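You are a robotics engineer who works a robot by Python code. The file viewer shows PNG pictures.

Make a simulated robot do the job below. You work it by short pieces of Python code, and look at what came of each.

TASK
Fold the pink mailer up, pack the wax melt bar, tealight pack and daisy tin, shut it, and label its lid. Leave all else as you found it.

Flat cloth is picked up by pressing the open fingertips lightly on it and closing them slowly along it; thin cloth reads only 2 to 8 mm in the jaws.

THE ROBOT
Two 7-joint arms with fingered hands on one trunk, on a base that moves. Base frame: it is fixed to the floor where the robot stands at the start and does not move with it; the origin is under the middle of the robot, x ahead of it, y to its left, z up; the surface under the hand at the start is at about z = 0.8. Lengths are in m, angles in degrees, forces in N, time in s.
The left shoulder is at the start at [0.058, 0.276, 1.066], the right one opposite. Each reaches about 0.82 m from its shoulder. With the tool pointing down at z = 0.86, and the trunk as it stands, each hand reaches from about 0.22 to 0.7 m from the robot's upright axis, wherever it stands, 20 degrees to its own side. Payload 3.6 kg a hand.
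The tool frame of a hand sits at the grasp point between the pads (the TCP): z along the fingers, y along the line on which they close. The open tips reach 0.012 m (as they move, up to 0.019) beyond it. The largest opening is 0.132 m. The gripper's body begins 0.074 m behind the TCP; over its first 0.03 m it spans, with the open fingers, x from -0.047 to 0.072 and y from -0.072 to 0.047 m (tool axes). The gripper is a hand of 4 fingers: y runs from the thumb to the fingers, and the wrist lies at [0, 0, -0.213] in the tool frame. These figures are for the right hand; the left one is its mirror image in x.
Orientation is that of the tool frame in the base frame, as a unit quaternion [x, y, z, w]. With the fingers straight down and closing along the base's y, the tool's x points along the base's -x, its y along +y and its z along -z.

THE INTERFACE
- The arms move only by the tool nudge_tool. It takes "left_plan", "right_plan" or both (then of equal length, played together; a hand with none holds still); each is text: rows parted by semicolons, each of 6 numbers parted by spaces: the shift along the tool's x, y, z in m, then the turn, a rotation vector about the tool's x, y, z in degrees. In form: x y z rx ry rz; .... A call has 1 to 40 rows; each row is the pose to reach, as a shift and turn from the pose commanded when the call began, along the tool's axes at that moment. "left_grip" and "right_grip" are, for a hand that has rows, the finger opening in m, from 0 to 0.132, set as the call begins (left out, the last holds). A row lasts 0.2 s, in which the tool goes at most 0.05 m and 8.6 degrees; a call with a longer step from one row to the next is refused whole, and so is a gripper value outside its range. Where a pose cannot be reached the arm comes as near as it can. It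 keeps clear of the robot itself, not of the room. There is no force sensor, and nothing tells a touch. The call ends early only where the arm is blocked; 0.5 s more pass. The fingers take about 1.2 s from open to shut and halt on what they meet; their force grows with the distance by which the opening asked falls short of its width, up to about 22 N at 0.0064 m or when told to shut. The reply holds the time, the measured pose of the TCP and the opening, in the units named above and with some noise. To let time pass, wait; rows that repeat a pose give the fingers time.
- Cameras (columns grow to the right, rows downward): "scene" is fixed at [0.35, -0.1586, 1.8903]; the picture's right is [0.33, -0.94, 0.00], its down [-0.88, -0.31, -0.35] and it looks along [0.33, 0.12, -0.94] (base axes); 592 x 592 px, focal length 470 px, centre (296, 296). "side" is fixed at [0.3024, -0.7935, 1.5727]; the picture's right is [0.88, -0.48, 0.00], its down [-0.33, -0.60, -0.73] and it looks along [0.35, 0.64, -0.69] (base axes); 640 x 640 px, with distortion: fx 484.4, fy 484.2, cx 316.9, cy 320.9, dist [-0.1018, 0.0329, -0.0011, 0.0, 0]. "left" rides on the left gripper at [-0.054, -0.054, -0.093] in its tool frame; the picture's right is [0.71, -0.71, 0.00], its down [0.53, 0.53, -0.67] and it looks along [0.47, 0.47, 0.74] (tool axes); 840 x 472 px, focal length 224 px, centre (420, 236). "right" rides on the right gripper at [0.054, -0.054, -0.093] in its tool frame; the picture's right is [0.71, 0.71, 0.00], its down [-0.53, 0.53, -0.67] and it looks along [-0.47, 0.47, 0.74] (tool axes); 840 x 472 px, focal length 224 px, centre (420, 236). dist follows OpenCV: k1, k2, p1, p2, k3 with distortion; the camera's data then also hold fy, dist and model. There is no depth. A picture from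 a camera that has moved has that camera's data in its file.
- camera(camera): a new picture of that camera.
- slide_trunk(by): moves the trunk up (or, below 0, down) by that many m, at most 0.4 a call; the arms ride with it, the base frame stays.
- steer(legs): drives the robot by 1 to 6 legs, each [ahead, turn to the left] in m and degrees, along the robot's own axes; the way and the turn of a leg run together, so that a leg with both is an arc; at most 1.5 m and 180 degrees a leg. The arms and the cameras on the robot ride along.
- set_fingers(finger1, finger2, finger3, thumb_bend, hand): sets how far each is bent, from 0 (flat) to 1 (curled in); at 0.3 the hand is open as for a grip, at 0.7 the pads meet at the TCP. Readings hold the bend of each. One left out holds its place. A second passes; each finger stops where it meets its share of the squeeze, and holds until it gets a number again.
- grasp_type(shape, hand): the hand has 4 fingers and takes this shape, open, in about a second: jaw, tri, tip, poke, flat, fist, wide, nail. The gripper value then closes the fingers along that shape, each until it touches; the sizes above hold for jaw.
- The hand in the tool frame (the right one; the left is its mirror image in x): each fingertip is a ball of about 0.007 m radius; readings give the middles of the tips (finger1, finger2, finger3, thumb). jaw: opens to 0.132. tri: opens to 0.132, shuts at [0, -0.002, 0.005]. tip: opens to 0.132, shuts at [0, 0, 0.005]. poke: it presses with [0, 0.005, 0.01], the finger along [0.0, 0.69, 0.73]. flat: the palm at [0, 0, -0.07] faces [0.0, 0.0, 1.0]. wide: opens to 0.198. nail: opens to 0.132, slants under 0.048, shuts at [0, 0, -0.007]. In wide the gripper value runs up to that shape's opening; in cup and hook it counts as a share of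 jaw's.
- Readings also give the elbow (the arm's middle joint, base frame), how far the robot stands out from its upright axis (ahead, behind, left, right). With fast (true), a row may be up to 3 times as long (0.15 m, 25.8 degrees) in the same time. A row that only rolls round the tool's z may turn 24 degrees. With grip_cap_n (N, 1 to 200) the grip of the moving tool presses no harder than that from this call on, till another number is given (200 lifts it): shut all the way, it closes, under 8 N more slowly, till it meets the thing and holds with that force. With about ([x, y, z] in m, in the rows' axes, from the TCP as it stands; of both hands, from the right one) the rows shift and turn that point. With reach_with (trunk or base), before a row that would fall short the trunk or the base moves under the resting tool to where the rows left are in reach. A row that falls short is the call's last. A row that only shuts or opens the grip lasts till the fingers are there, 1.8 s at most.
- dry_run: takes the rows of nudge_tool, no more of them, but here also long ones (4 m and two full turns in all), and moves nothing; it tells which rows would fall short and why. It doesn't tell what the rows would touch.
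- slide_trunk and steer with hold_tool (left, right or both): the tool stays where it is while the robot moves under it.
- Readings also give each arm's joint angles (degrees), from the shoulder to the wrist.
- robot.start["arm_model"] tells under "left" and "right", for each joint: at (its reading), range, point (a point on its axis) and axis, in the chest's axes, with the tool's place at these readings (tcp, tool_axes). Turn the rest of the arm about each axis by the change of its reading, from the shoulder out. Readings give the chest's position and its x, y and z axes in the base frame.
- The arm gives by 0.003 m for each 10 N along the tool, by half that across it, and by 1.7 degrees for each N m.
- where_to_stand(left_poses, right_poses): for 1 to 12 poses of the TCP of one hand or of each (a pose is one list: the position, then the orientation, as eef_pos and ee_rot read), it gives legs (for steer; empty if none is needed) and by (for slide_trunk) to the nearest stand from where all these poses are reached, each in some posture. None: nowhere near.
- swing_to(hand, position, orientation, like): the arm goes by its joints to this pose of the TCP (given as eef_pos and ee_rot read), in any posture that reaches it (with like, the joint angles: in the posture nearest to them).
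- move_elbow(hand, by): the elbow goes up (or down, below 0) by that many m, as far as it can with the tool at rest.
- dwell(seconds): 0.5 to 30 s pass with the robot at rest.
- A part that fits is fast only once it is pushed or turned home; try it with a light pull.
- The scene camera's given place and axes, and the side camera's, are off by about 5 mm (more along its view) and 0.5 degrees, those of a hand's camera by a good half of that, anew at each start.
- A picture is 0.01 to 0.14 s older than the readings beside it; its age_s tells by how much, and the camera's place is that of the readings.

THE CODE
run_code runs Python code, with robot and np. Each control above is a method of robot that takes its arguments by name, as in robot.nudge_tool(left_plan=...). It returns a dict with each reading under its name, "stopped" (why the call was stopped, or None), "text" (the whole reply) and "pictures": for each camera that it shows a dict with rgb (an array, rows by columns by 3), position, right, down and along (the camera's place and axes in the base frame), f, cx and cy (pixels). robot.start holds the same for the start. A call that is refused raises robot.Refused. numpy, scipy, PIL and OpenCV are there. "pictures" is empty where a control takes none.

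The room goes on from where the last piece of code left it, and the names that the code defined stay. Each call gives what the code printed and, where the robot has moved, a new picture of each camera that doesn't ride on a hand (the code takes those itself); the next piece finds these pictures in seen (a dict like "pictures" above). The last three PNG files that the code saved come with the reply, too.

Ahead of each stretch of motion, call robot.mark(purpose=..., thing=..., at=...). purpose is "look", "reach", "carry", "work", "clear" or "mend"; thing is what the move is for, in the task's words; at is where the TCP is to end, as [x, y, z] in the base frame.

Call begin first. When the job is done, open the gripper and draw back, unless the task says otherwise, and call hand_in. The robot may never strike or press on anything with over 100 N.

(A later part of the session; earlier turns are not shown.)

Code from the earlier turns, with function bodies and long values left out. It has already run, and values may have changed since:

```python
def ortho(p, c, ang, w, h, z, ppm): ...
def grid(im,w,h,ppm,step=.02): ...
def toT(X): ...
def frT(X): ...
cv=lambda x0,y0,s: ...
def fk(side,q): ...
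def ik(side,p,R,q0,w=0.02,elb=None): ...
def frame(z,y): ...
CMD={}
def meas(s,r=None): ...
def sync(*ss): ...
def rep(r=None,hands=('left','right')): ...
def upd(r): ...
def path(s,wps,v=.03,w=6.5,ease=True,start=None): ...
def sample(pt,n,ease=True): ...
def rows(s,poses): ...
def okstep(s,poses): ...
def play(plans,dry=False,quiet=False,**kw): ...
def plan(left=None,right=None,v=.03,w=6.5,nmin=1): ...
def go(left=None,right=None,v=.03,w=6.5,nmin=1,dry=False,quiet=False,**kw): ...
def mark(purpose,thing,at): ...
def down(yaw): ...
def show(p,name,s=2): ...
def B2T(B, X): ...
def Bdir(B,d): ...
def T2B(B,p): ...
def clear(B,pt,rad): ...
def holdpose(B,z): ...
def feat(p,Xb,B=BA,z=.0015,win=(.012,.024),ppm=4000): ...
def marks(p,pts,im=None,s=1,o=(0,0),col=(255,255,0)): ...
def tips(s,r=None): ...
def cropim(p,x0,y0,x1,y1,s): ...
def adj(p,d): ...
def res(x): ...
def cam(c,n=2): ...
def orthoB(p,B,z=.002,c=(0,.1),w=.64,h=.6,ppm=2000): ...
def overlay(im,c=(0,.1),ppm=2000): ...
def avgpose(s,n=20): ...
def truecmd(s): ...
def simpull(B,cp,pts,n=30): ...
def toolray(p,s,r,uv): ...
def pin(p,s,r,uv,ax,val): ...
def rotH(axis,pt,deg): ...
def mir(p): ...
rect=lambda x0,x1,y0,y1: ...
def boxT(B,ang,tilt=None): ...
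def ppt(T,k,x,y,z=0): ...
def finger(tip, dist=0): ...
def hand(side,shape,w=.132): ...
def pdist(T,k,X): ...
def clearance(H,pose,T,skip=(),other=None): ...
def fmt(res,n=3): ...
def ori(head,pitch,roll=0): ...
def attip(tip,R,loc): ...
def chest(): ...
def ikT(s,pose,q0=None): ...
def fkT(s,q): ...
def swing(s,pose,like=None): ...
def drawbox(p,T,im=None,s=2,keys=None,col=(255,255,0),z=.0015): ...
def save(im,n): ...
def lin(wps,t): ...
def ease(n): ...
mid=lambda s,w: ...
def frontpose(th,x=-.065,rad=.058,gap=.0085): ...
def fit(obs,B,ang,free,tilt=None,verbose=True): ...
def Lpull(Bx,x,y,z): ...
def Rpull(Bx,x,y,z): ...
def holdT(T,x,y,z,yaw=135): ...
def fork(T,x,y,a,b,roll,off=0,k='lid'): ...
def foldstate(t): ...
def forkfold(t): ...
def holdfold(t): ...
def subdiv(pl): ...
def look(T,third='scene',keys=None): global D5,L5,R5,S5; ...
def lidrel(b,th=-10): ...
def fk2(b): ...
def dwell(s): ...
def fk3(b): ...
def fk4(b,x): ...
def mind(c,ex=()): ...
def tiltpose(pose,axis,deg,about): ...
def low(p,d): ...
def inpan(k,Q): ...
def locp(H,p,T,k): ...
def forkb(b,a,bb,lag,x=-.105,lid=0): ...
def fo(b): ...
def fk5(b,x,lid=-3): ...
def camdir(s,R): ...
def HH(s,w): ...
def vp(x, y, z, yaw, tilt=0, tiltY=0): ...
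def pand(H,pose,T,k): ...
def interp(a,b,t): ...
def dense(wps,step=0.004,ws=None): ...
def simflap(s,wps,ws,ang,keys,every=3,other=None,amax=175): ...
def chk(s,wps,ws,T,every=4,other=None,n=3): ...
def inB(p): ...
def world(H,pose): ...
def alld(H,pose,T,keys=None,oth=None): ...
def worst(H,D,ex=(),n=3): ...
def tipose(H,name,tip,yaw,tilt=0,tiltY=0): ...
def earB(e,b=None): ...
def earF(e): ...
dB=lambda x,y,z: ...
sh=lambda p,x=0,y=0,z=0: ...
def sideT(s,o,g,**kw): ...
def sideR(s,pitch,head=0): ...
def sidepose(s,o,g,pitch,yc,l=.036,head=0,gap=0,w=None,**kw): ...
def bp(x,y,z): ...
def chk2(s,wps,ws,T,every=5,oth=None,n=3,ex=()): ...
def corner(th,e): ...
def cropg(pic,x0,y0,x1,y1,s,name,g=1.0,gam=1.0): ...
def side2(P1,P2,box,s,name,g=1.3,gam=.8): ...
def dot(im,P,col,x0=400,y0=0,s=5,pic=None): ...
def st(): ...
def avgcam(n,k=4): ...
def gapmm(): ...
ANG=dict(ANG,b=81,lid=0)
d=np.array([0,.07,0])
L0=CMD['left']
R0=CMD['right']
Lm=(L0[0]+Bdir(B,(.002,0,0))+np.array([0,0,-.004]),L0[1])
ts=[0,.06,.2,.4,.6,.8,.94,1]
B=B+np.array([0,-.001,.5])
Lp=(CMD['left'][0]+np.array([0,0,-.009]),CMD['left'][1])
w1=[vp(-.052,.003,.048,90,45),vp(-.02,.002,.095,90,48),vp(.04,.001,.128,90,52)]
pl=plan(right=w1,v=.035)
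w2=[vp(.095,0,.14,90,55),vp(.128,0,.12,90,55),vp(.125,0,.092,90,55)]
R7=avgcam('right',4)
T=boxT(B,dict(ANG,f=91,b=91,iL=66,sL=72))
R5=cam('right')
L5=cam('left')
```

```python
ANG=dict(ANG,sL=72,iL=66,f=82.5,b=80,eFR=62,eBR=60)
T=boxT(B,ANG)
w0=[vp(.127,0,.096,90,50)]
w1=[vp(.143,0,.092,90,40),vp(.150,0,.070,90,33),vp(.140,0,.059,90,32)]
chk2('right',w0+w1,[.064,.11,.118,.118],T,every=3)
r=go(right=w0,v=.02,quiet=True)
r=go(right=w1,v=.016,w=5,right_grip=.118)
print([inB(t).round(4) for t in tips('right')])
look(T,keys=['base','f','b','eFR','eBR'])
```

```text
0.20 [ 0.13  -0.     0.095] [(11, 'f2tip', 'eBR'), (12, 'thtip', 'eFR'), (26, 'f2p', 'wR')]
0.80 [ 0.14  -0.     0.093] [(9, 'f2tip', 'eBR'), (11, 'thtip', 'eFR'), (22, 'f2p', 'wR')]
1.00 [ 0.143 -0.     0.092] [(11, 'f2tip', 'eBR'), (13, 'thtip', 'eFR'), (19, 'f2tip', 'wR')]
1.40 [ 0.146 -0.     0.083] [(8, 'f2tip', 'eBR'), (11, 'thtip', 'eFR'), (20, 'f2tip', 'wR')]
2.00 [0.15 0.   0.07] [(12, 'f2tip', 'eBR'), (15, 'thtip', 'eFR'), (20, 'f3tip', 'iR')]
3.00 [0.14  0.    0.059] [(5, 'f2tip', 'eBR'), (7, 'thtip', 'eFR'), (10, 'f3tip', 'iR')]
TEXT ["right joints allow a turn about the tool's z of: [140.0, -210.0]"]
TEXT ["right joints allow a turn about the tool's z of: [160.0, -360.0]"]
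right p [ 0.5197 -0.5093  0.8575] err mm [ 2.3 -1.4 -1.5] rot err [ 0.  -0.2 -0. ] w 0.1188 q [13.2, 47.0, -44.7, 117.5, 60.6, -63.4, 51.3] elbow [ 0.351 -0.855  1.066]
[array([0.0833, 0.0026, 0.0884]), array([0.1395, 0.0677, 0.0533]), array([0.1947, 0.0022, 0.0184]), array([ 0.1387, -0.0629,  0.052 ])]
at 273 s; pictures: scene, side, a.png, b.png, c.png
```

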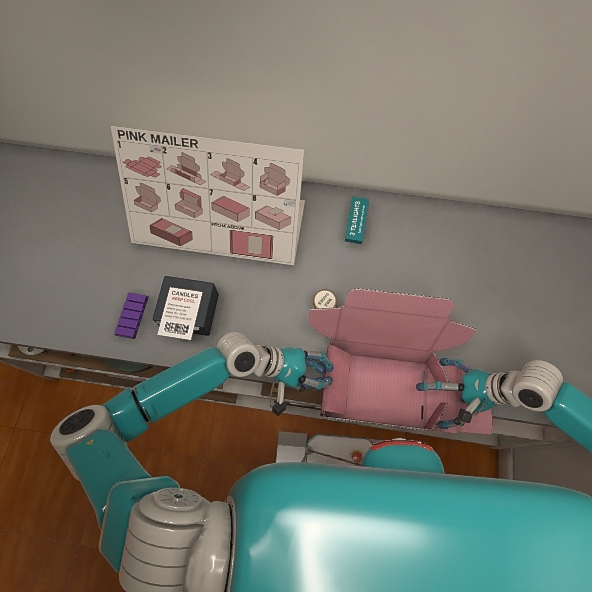

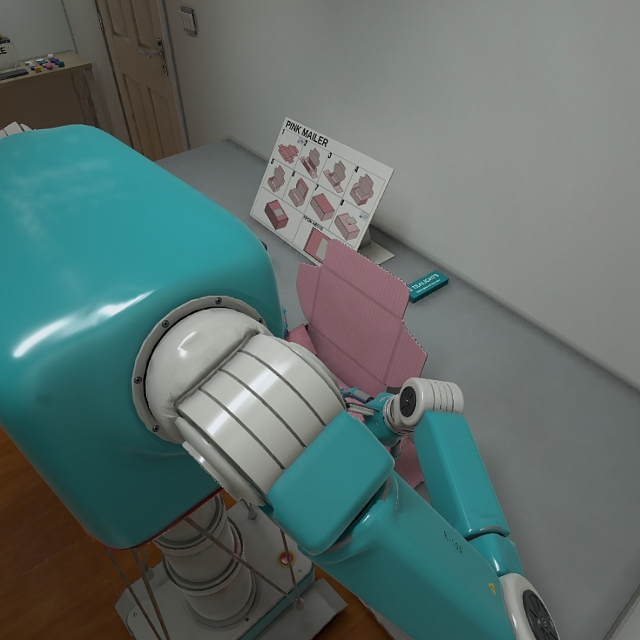

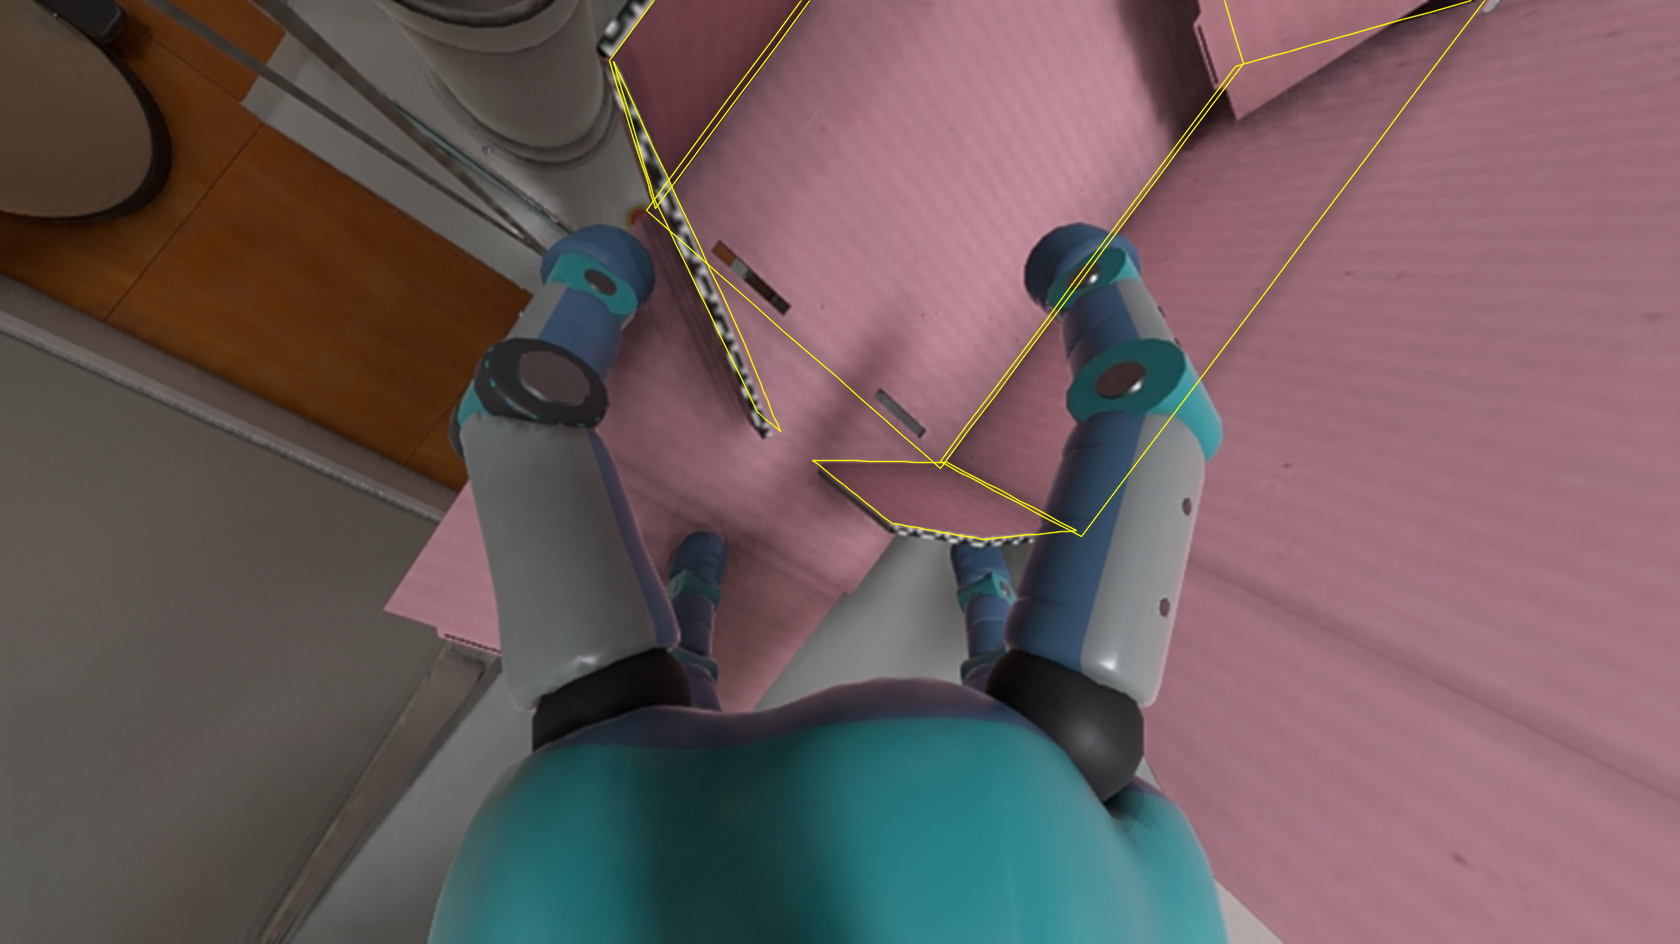

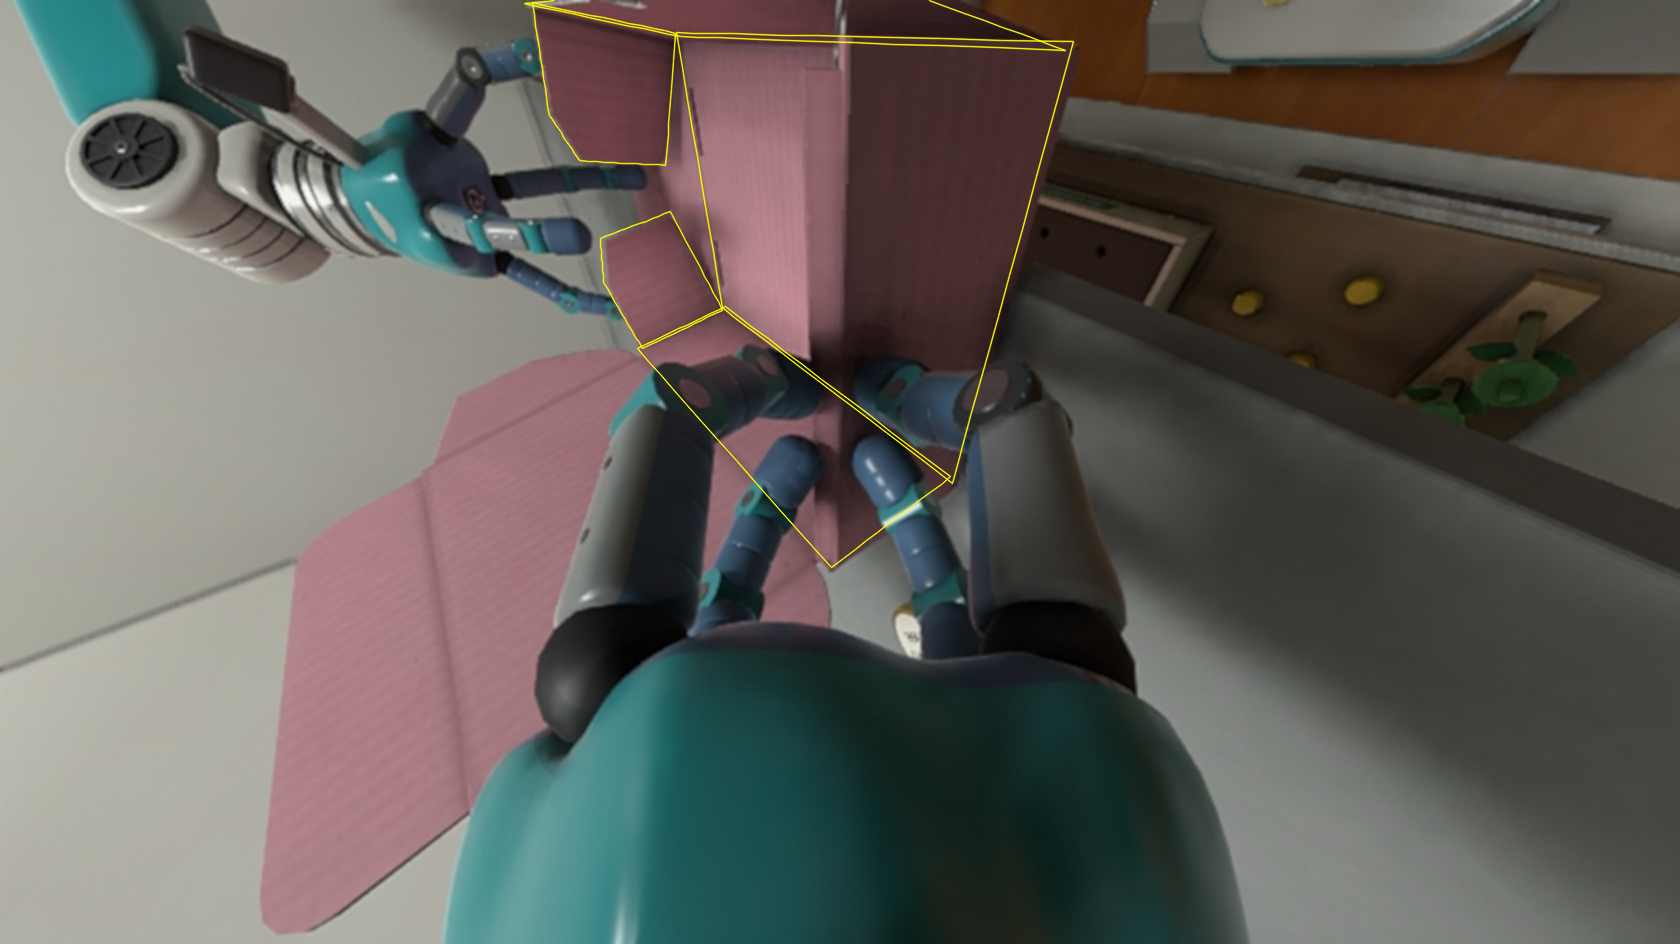

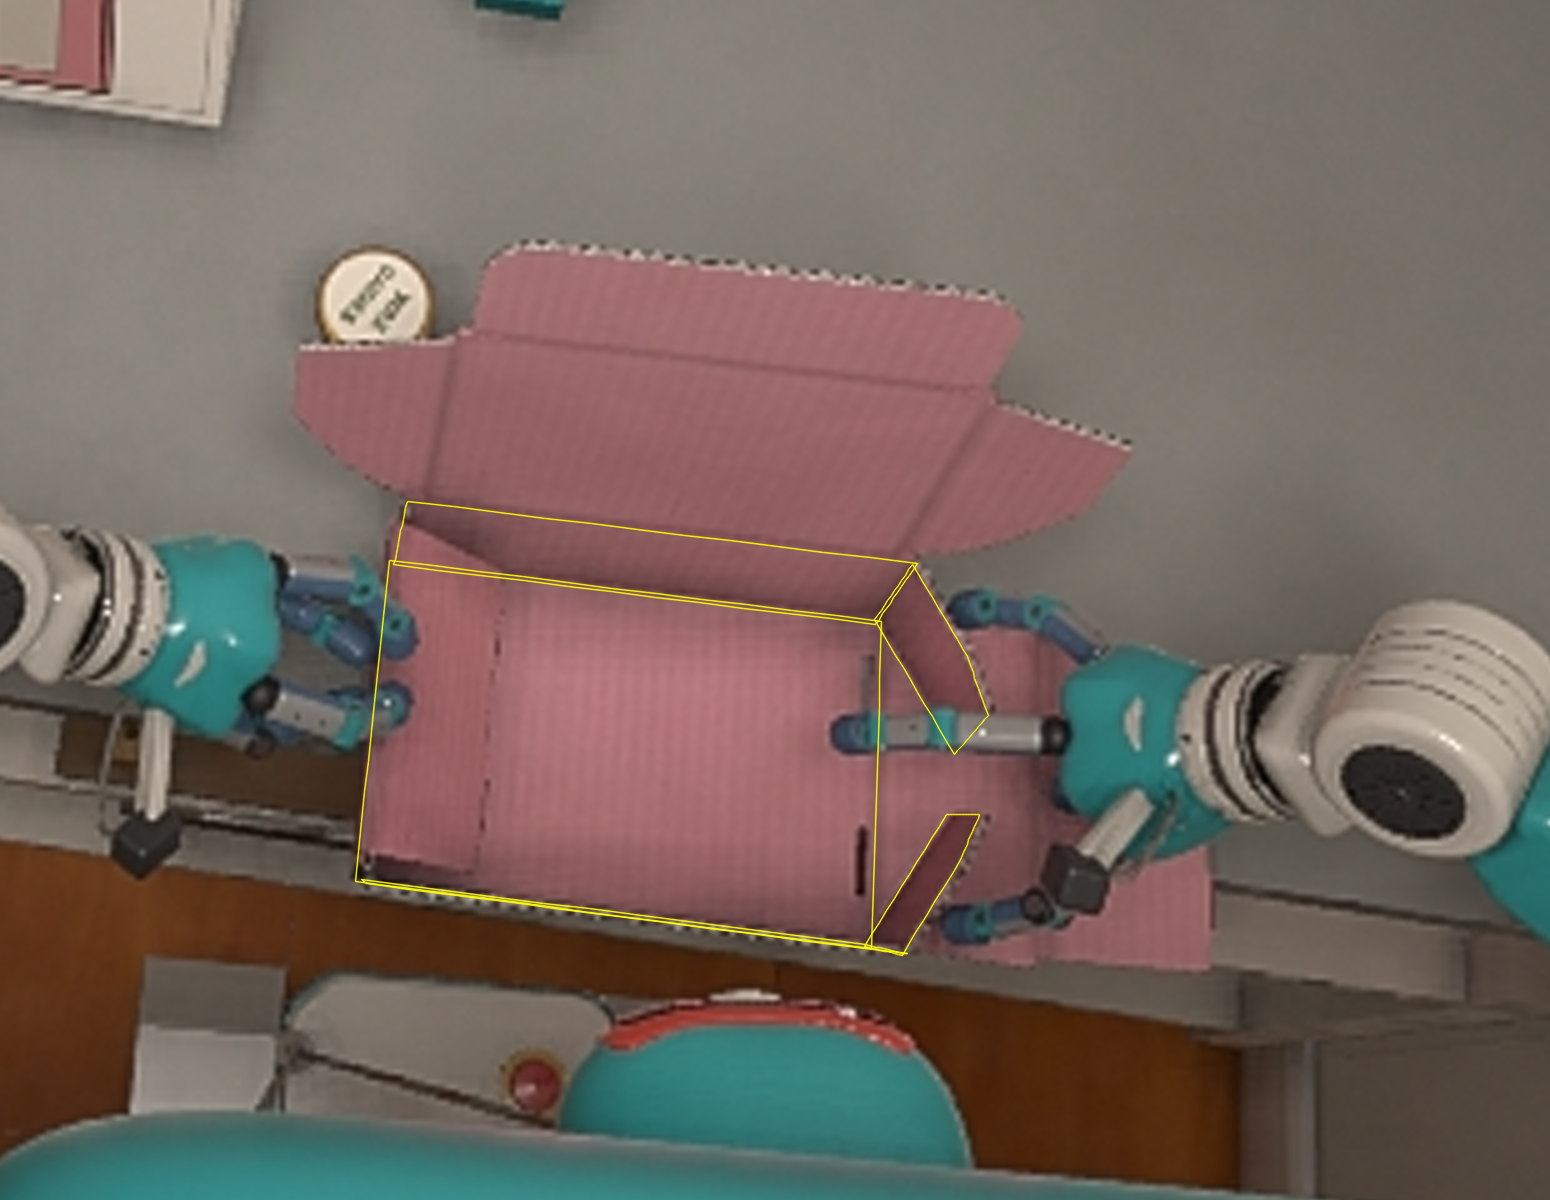

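```python
import inspect
print(B, ANG)
st()
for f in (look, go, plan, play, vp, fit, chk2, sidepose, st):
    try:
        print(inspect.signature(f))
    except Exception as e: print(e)
T=boxT(B,ANG)
look(T)
```

```text
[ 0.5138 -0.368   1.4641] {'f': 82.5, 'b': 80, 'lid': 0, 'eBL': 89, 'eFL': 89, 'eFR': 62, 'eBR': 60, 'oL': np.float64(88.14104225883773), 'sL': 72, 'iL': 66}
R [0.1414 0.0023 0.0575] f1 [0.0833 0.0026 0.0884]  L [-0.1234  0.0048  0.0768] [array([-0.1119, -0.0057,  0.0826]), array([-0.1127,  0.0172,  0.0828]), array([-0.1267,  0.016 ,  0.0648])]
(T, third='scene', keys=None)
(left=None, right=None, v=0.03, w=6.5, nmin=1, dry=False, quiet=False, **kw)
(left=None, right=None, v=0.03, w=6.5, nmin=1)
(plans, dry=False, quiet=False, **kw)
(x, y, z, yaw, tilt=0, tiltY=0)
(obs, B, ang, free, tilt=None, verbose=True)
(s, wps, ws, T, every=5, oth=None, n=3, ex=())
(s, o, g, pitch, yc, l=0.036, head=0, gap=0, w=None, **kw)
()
at 273 s; pictures: a.png, b.png, c.png
```

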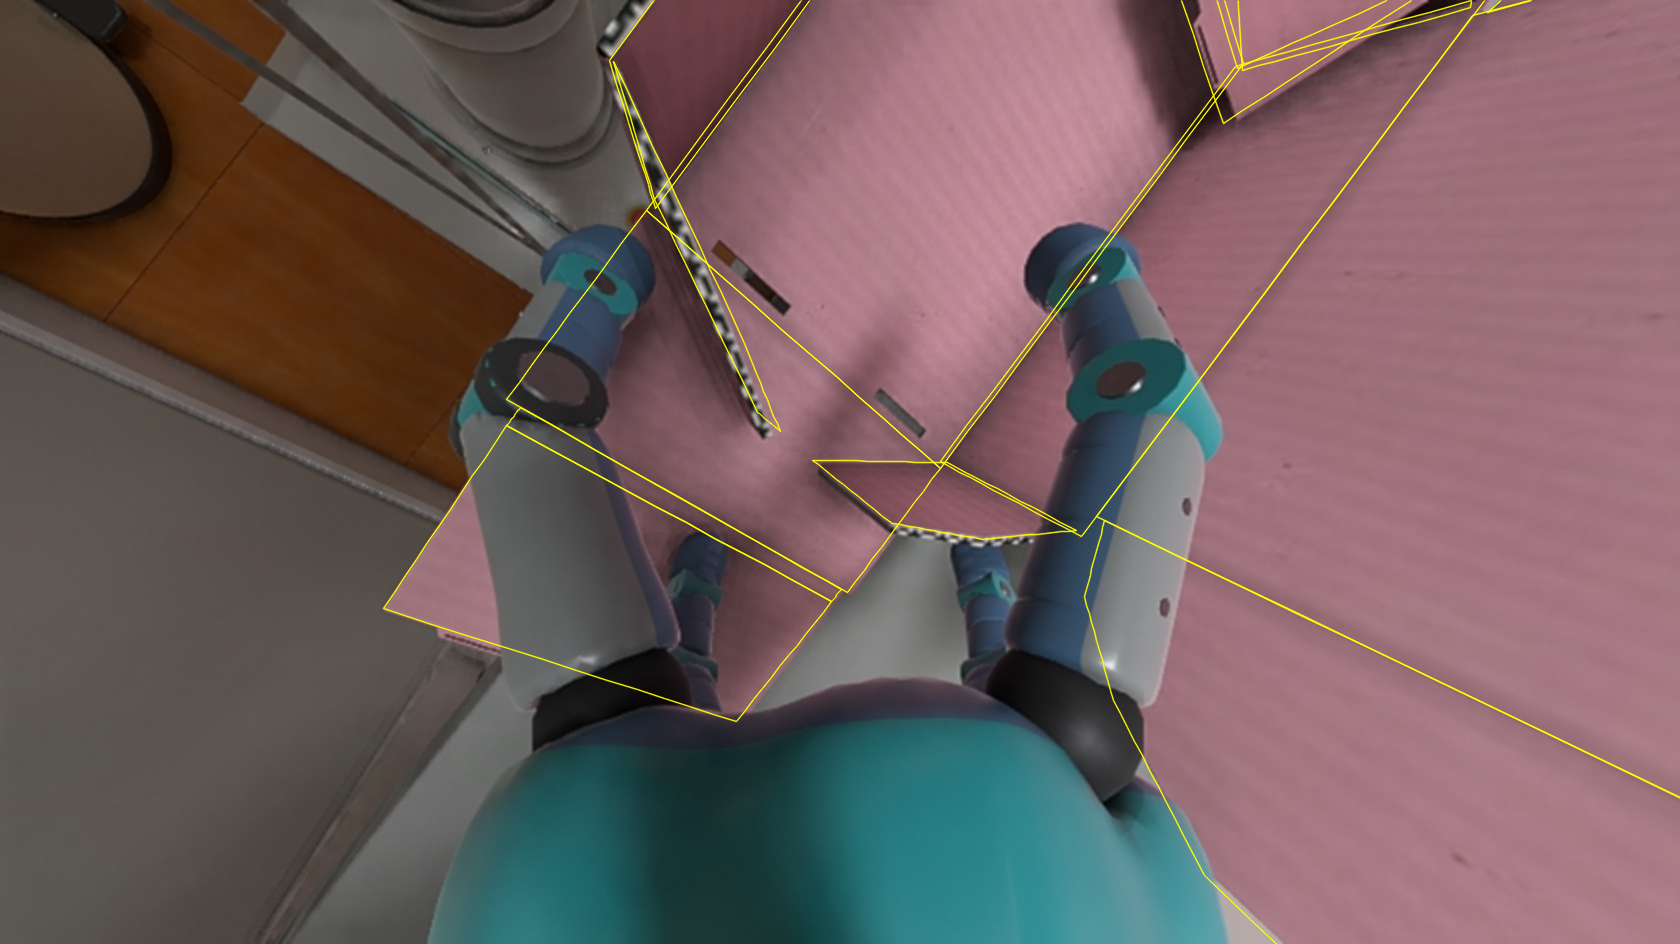

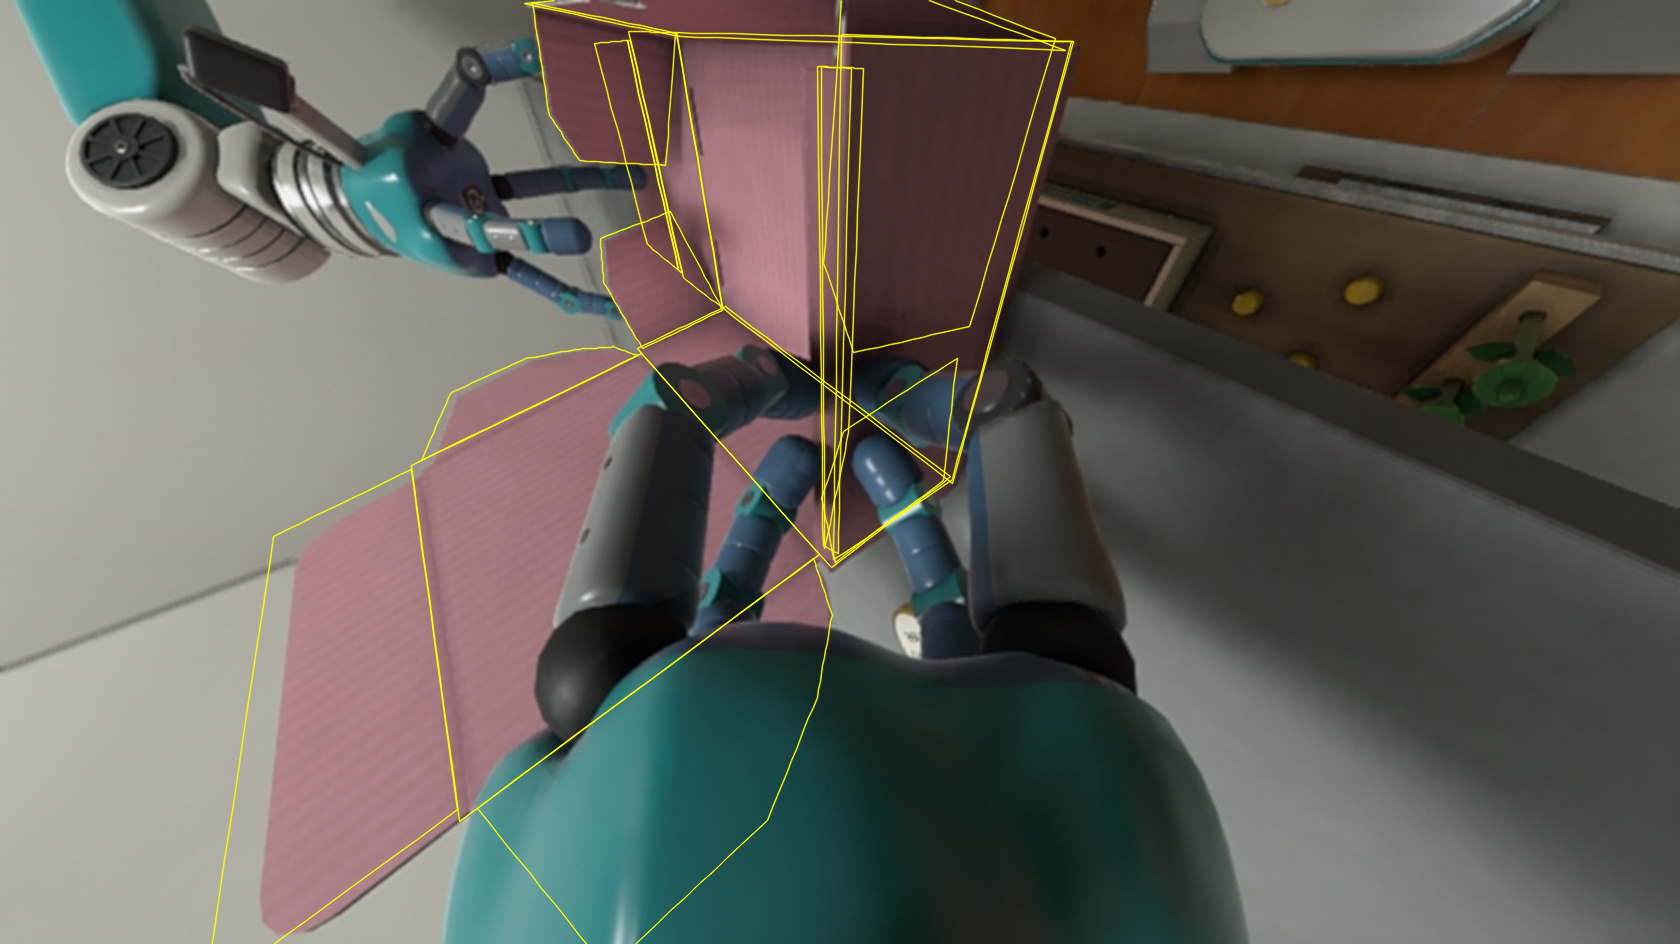

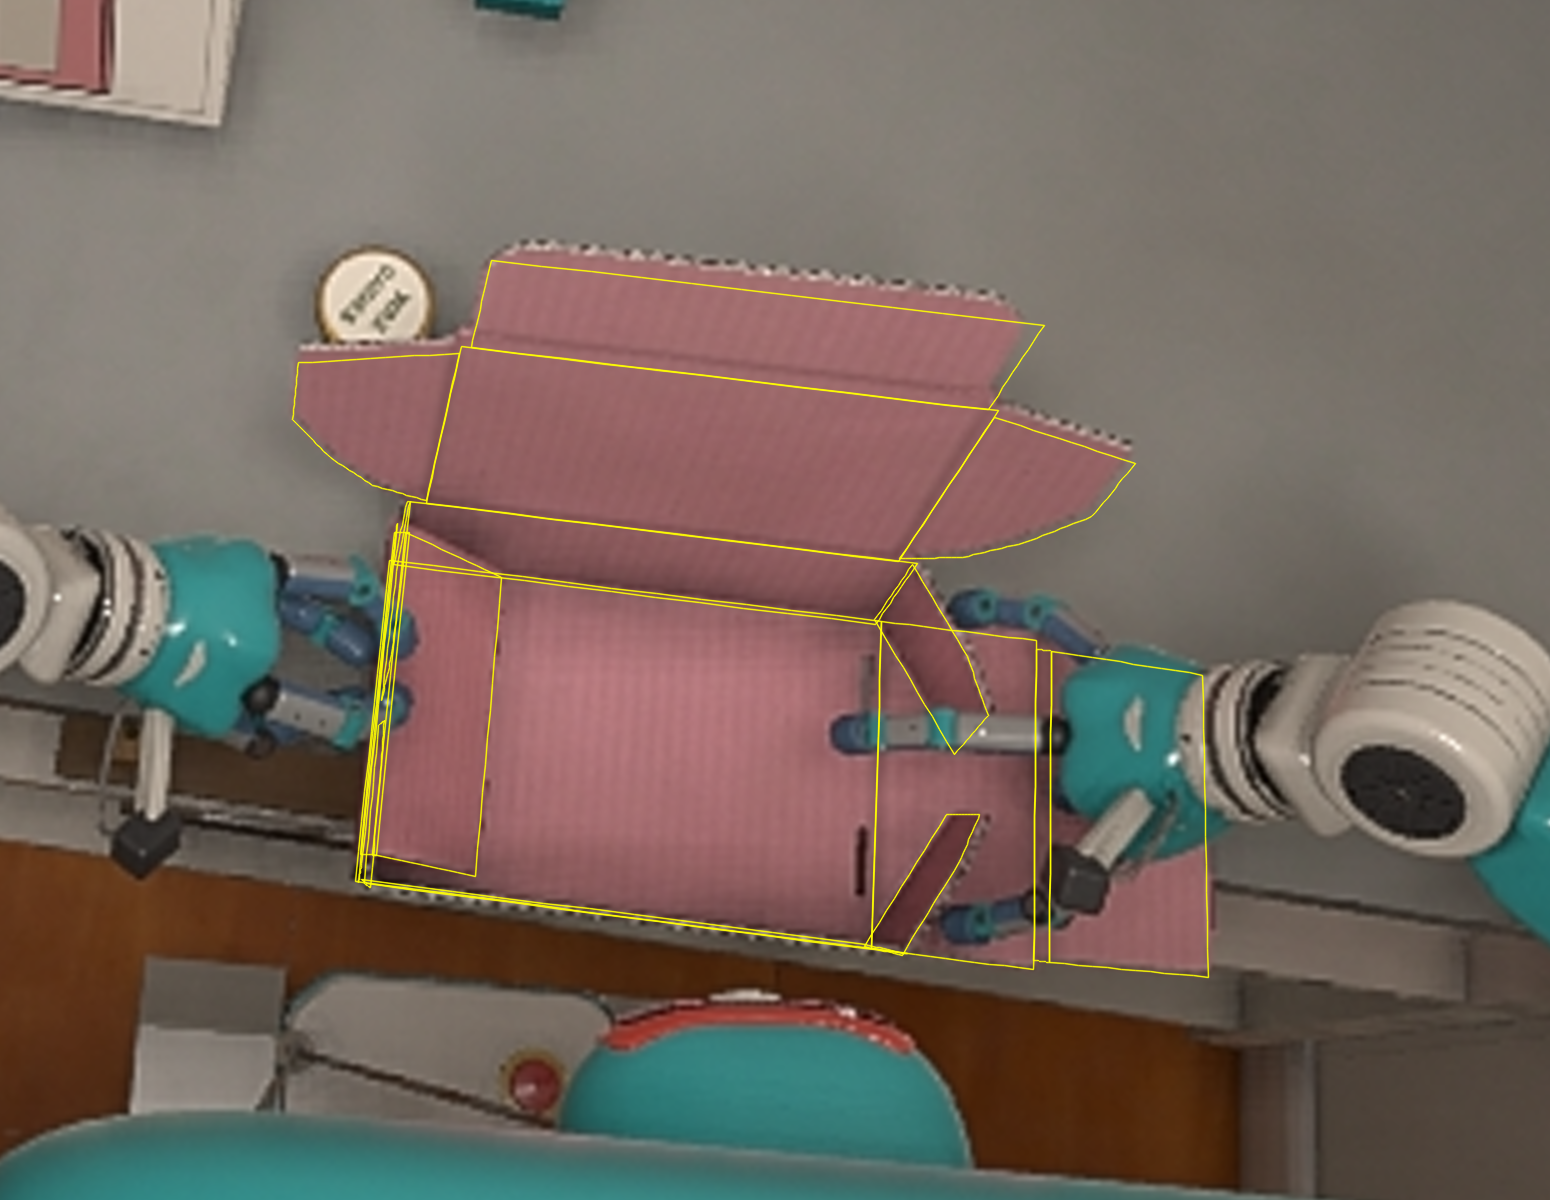

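```python
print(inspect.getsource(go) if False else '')
mark('work','pink mailer: right ears and long walls',vp(.123,0,.059,90,32)[0])
r=go(right=[vp(.123,0,.059,90,32)],v=0.006,nmin=3)
st()
T=boxT(B,dict(ANG,eFR=90,eBR=90))
look(T)
```

```text
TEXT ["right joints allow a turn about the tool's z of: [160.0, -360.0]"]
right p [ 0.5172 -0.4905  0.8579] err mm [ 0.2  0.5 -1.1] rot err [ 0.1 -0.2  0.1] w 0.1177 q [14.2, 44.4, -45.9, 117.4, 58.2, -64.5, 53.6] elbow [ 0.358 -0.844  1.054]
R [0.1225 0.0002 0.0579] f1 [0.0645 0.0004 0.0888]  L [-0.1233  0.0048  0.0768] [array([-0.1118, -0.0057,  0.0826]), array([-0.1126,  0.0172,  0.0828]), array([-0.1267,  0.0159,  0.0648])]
at 274 s; pictures: scene, side, a.png, b.png, c.png
```

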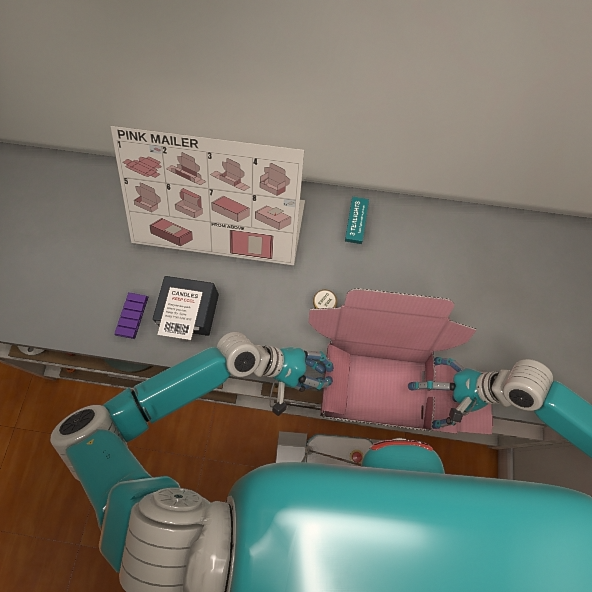

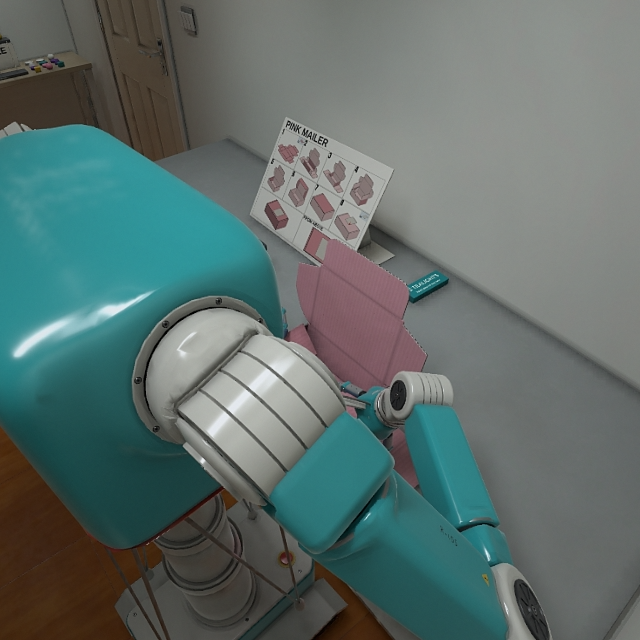

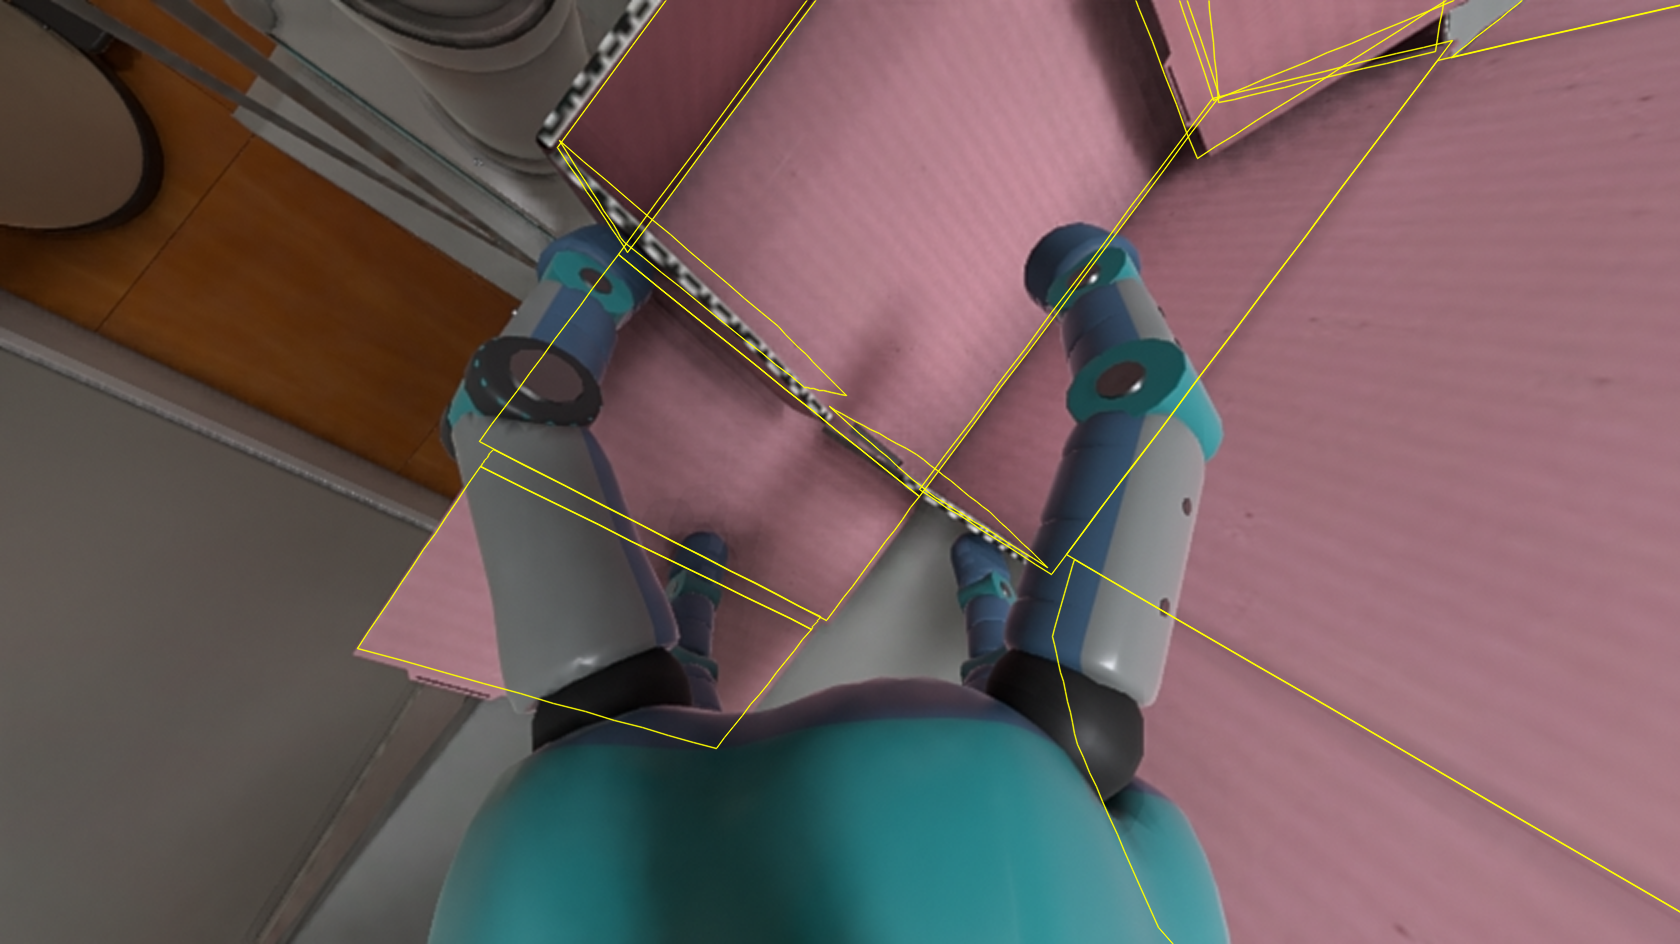

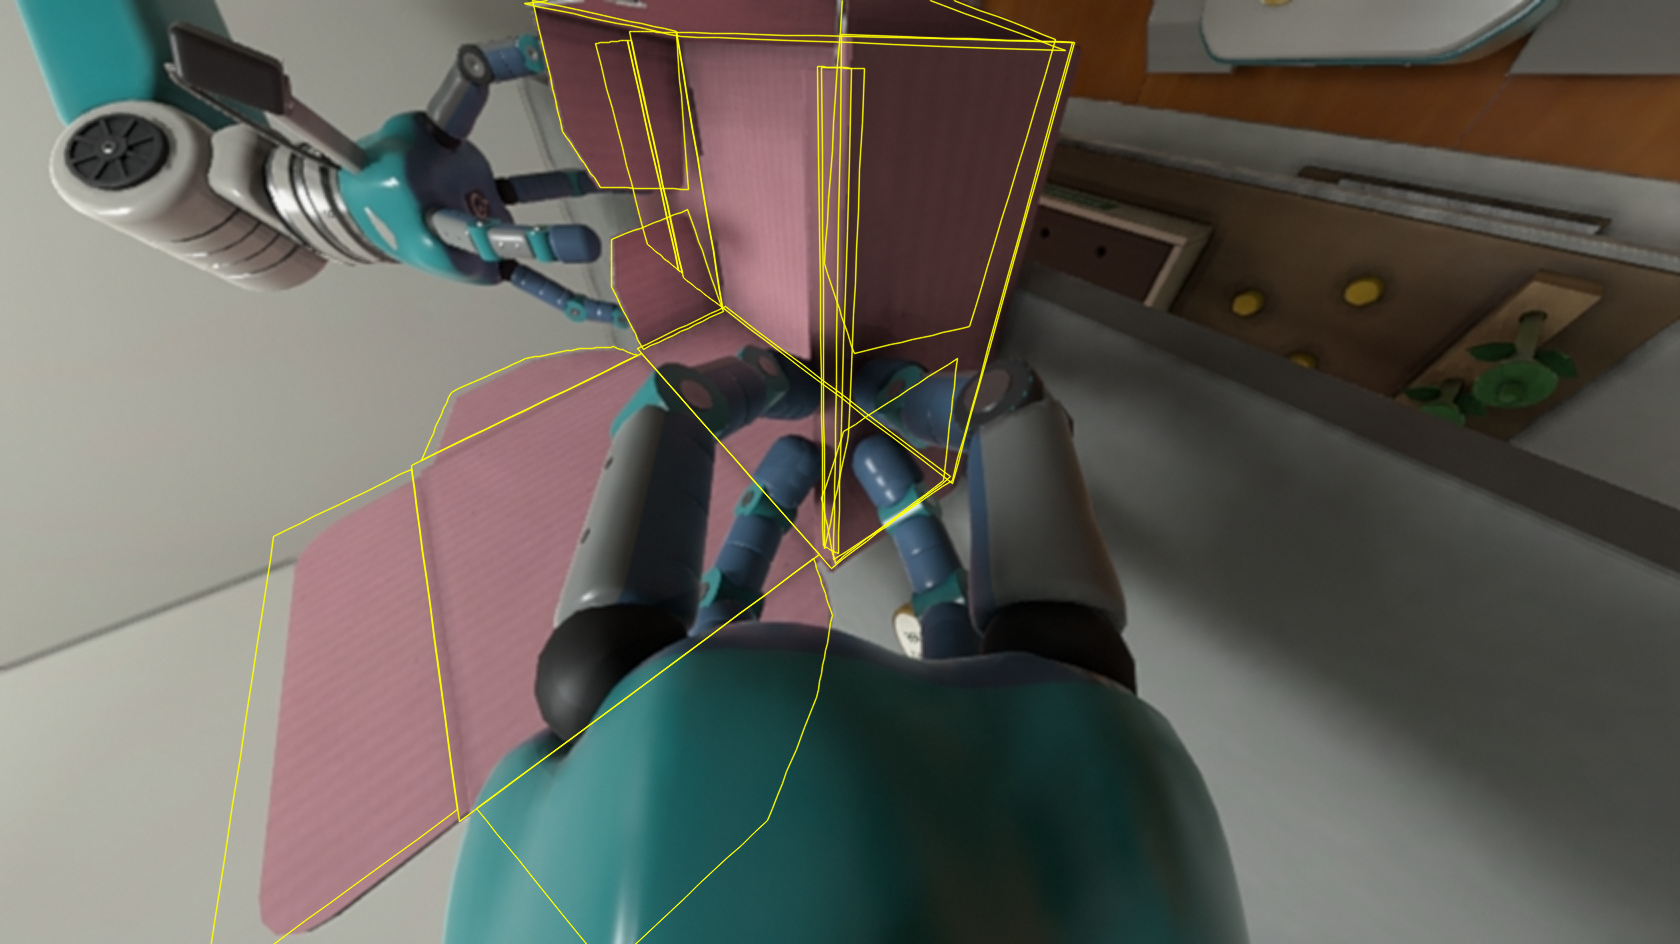

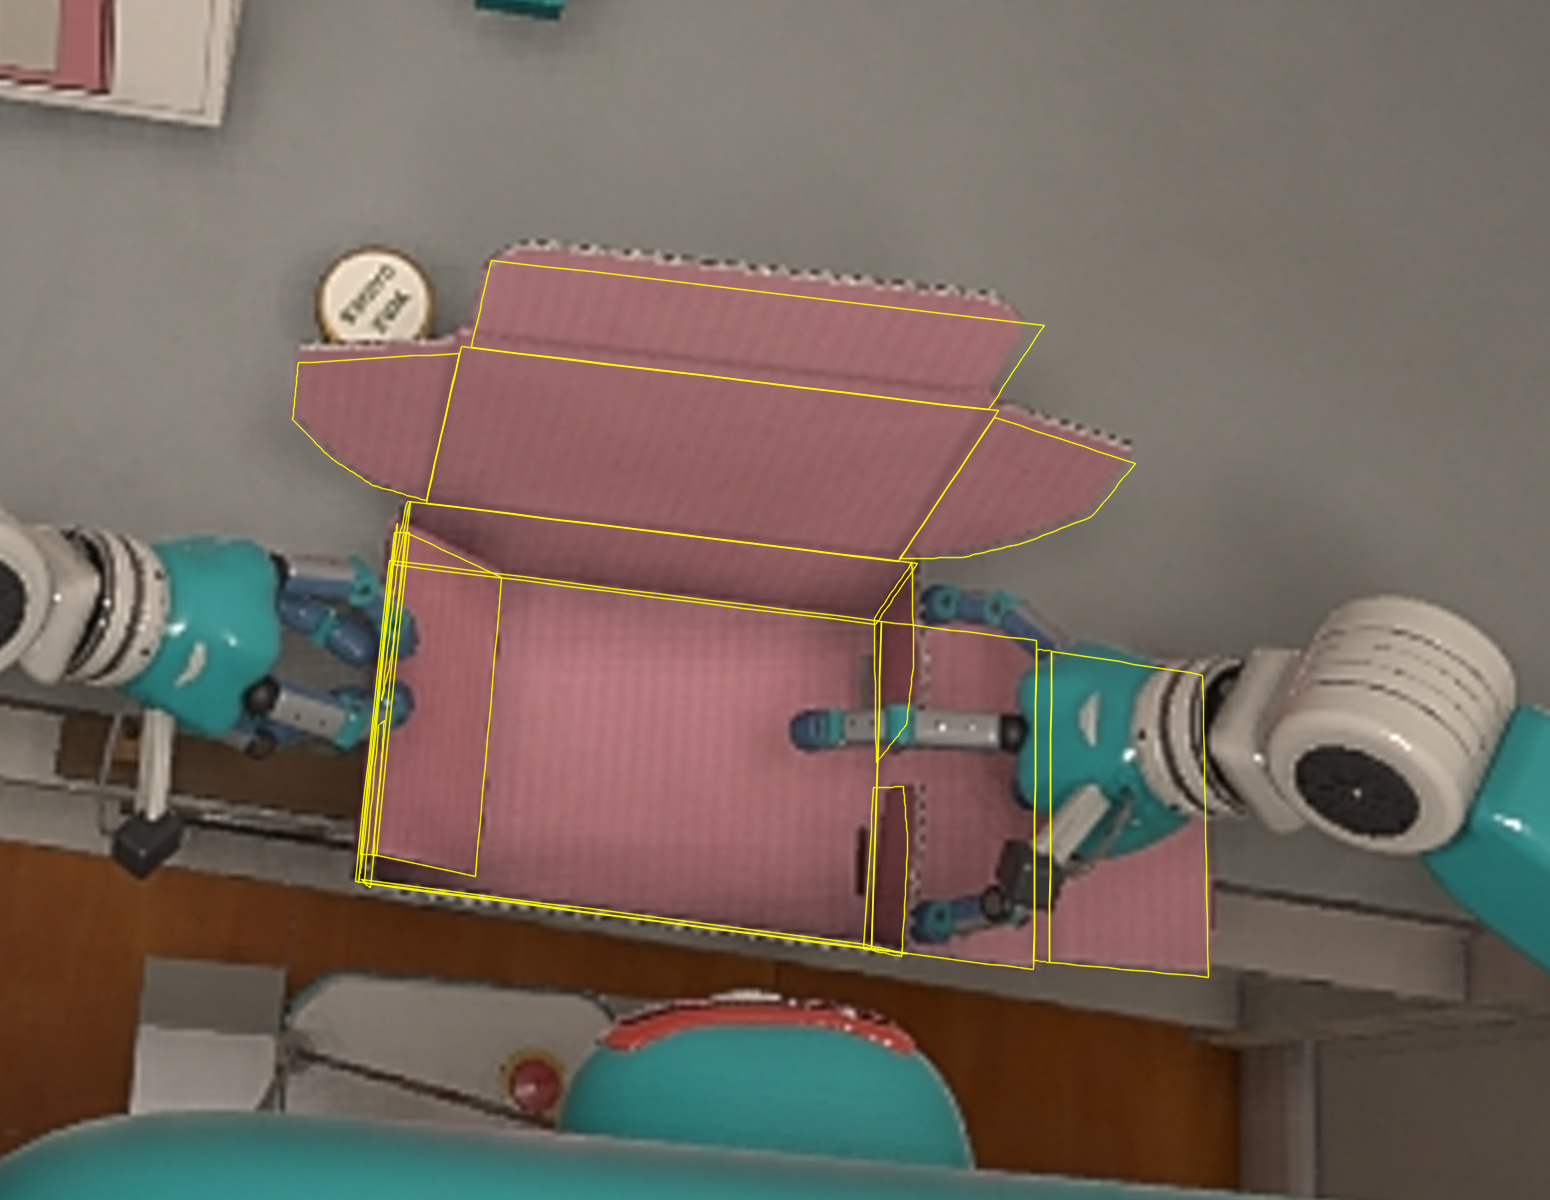

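```python
P=vp(.1225,0,.059,90,32)
r=play({'right':[P,P,P]},right_grip=0.098)
st(); print(np.round([inB(p) for p in tips('right')],4) if not isinstance(tips('right'),dict) else tips('right'))
T=boxT(B,dict(ANG,eFR=90,eBR=90))
look(T)
```

```text
TEXT ["right joints allow a turn about the tool's z of: [160.0, -360.0]"]
right p [ 0.5172 -0.4906  0.8579] err mm [ 0.2 -0.1 -1.1] rot err [ 0.1 -0.2  0.1] w 0.098 q [14.2, 44.4, -45.9, 117.4, 58.3, -64.5, 53.6] elbow [ 0.358 -0.844  1.054]
R [0.1226 0.0002 0.0579] f1 [ 0.0751 -0.0004  0.0801]  L [-0.1233  0.0049  0.0769] [array([-0.1117, -0.0056,  0.0827]), array([-0.1117,  0.0165,  0.0826]), array([-0.1266,  0.016 ,  0.0649])]
[[ 0.0751 -0.0004  0.0801]
 [ 0.1197  0.0536  0.0541]
 [ 0.1638  0.0001  0.0253]
 [ 0.1197 -0.0557  0.053 ]]
at 275 s; pictures: scene, side, a.png, b.png, c.png
```

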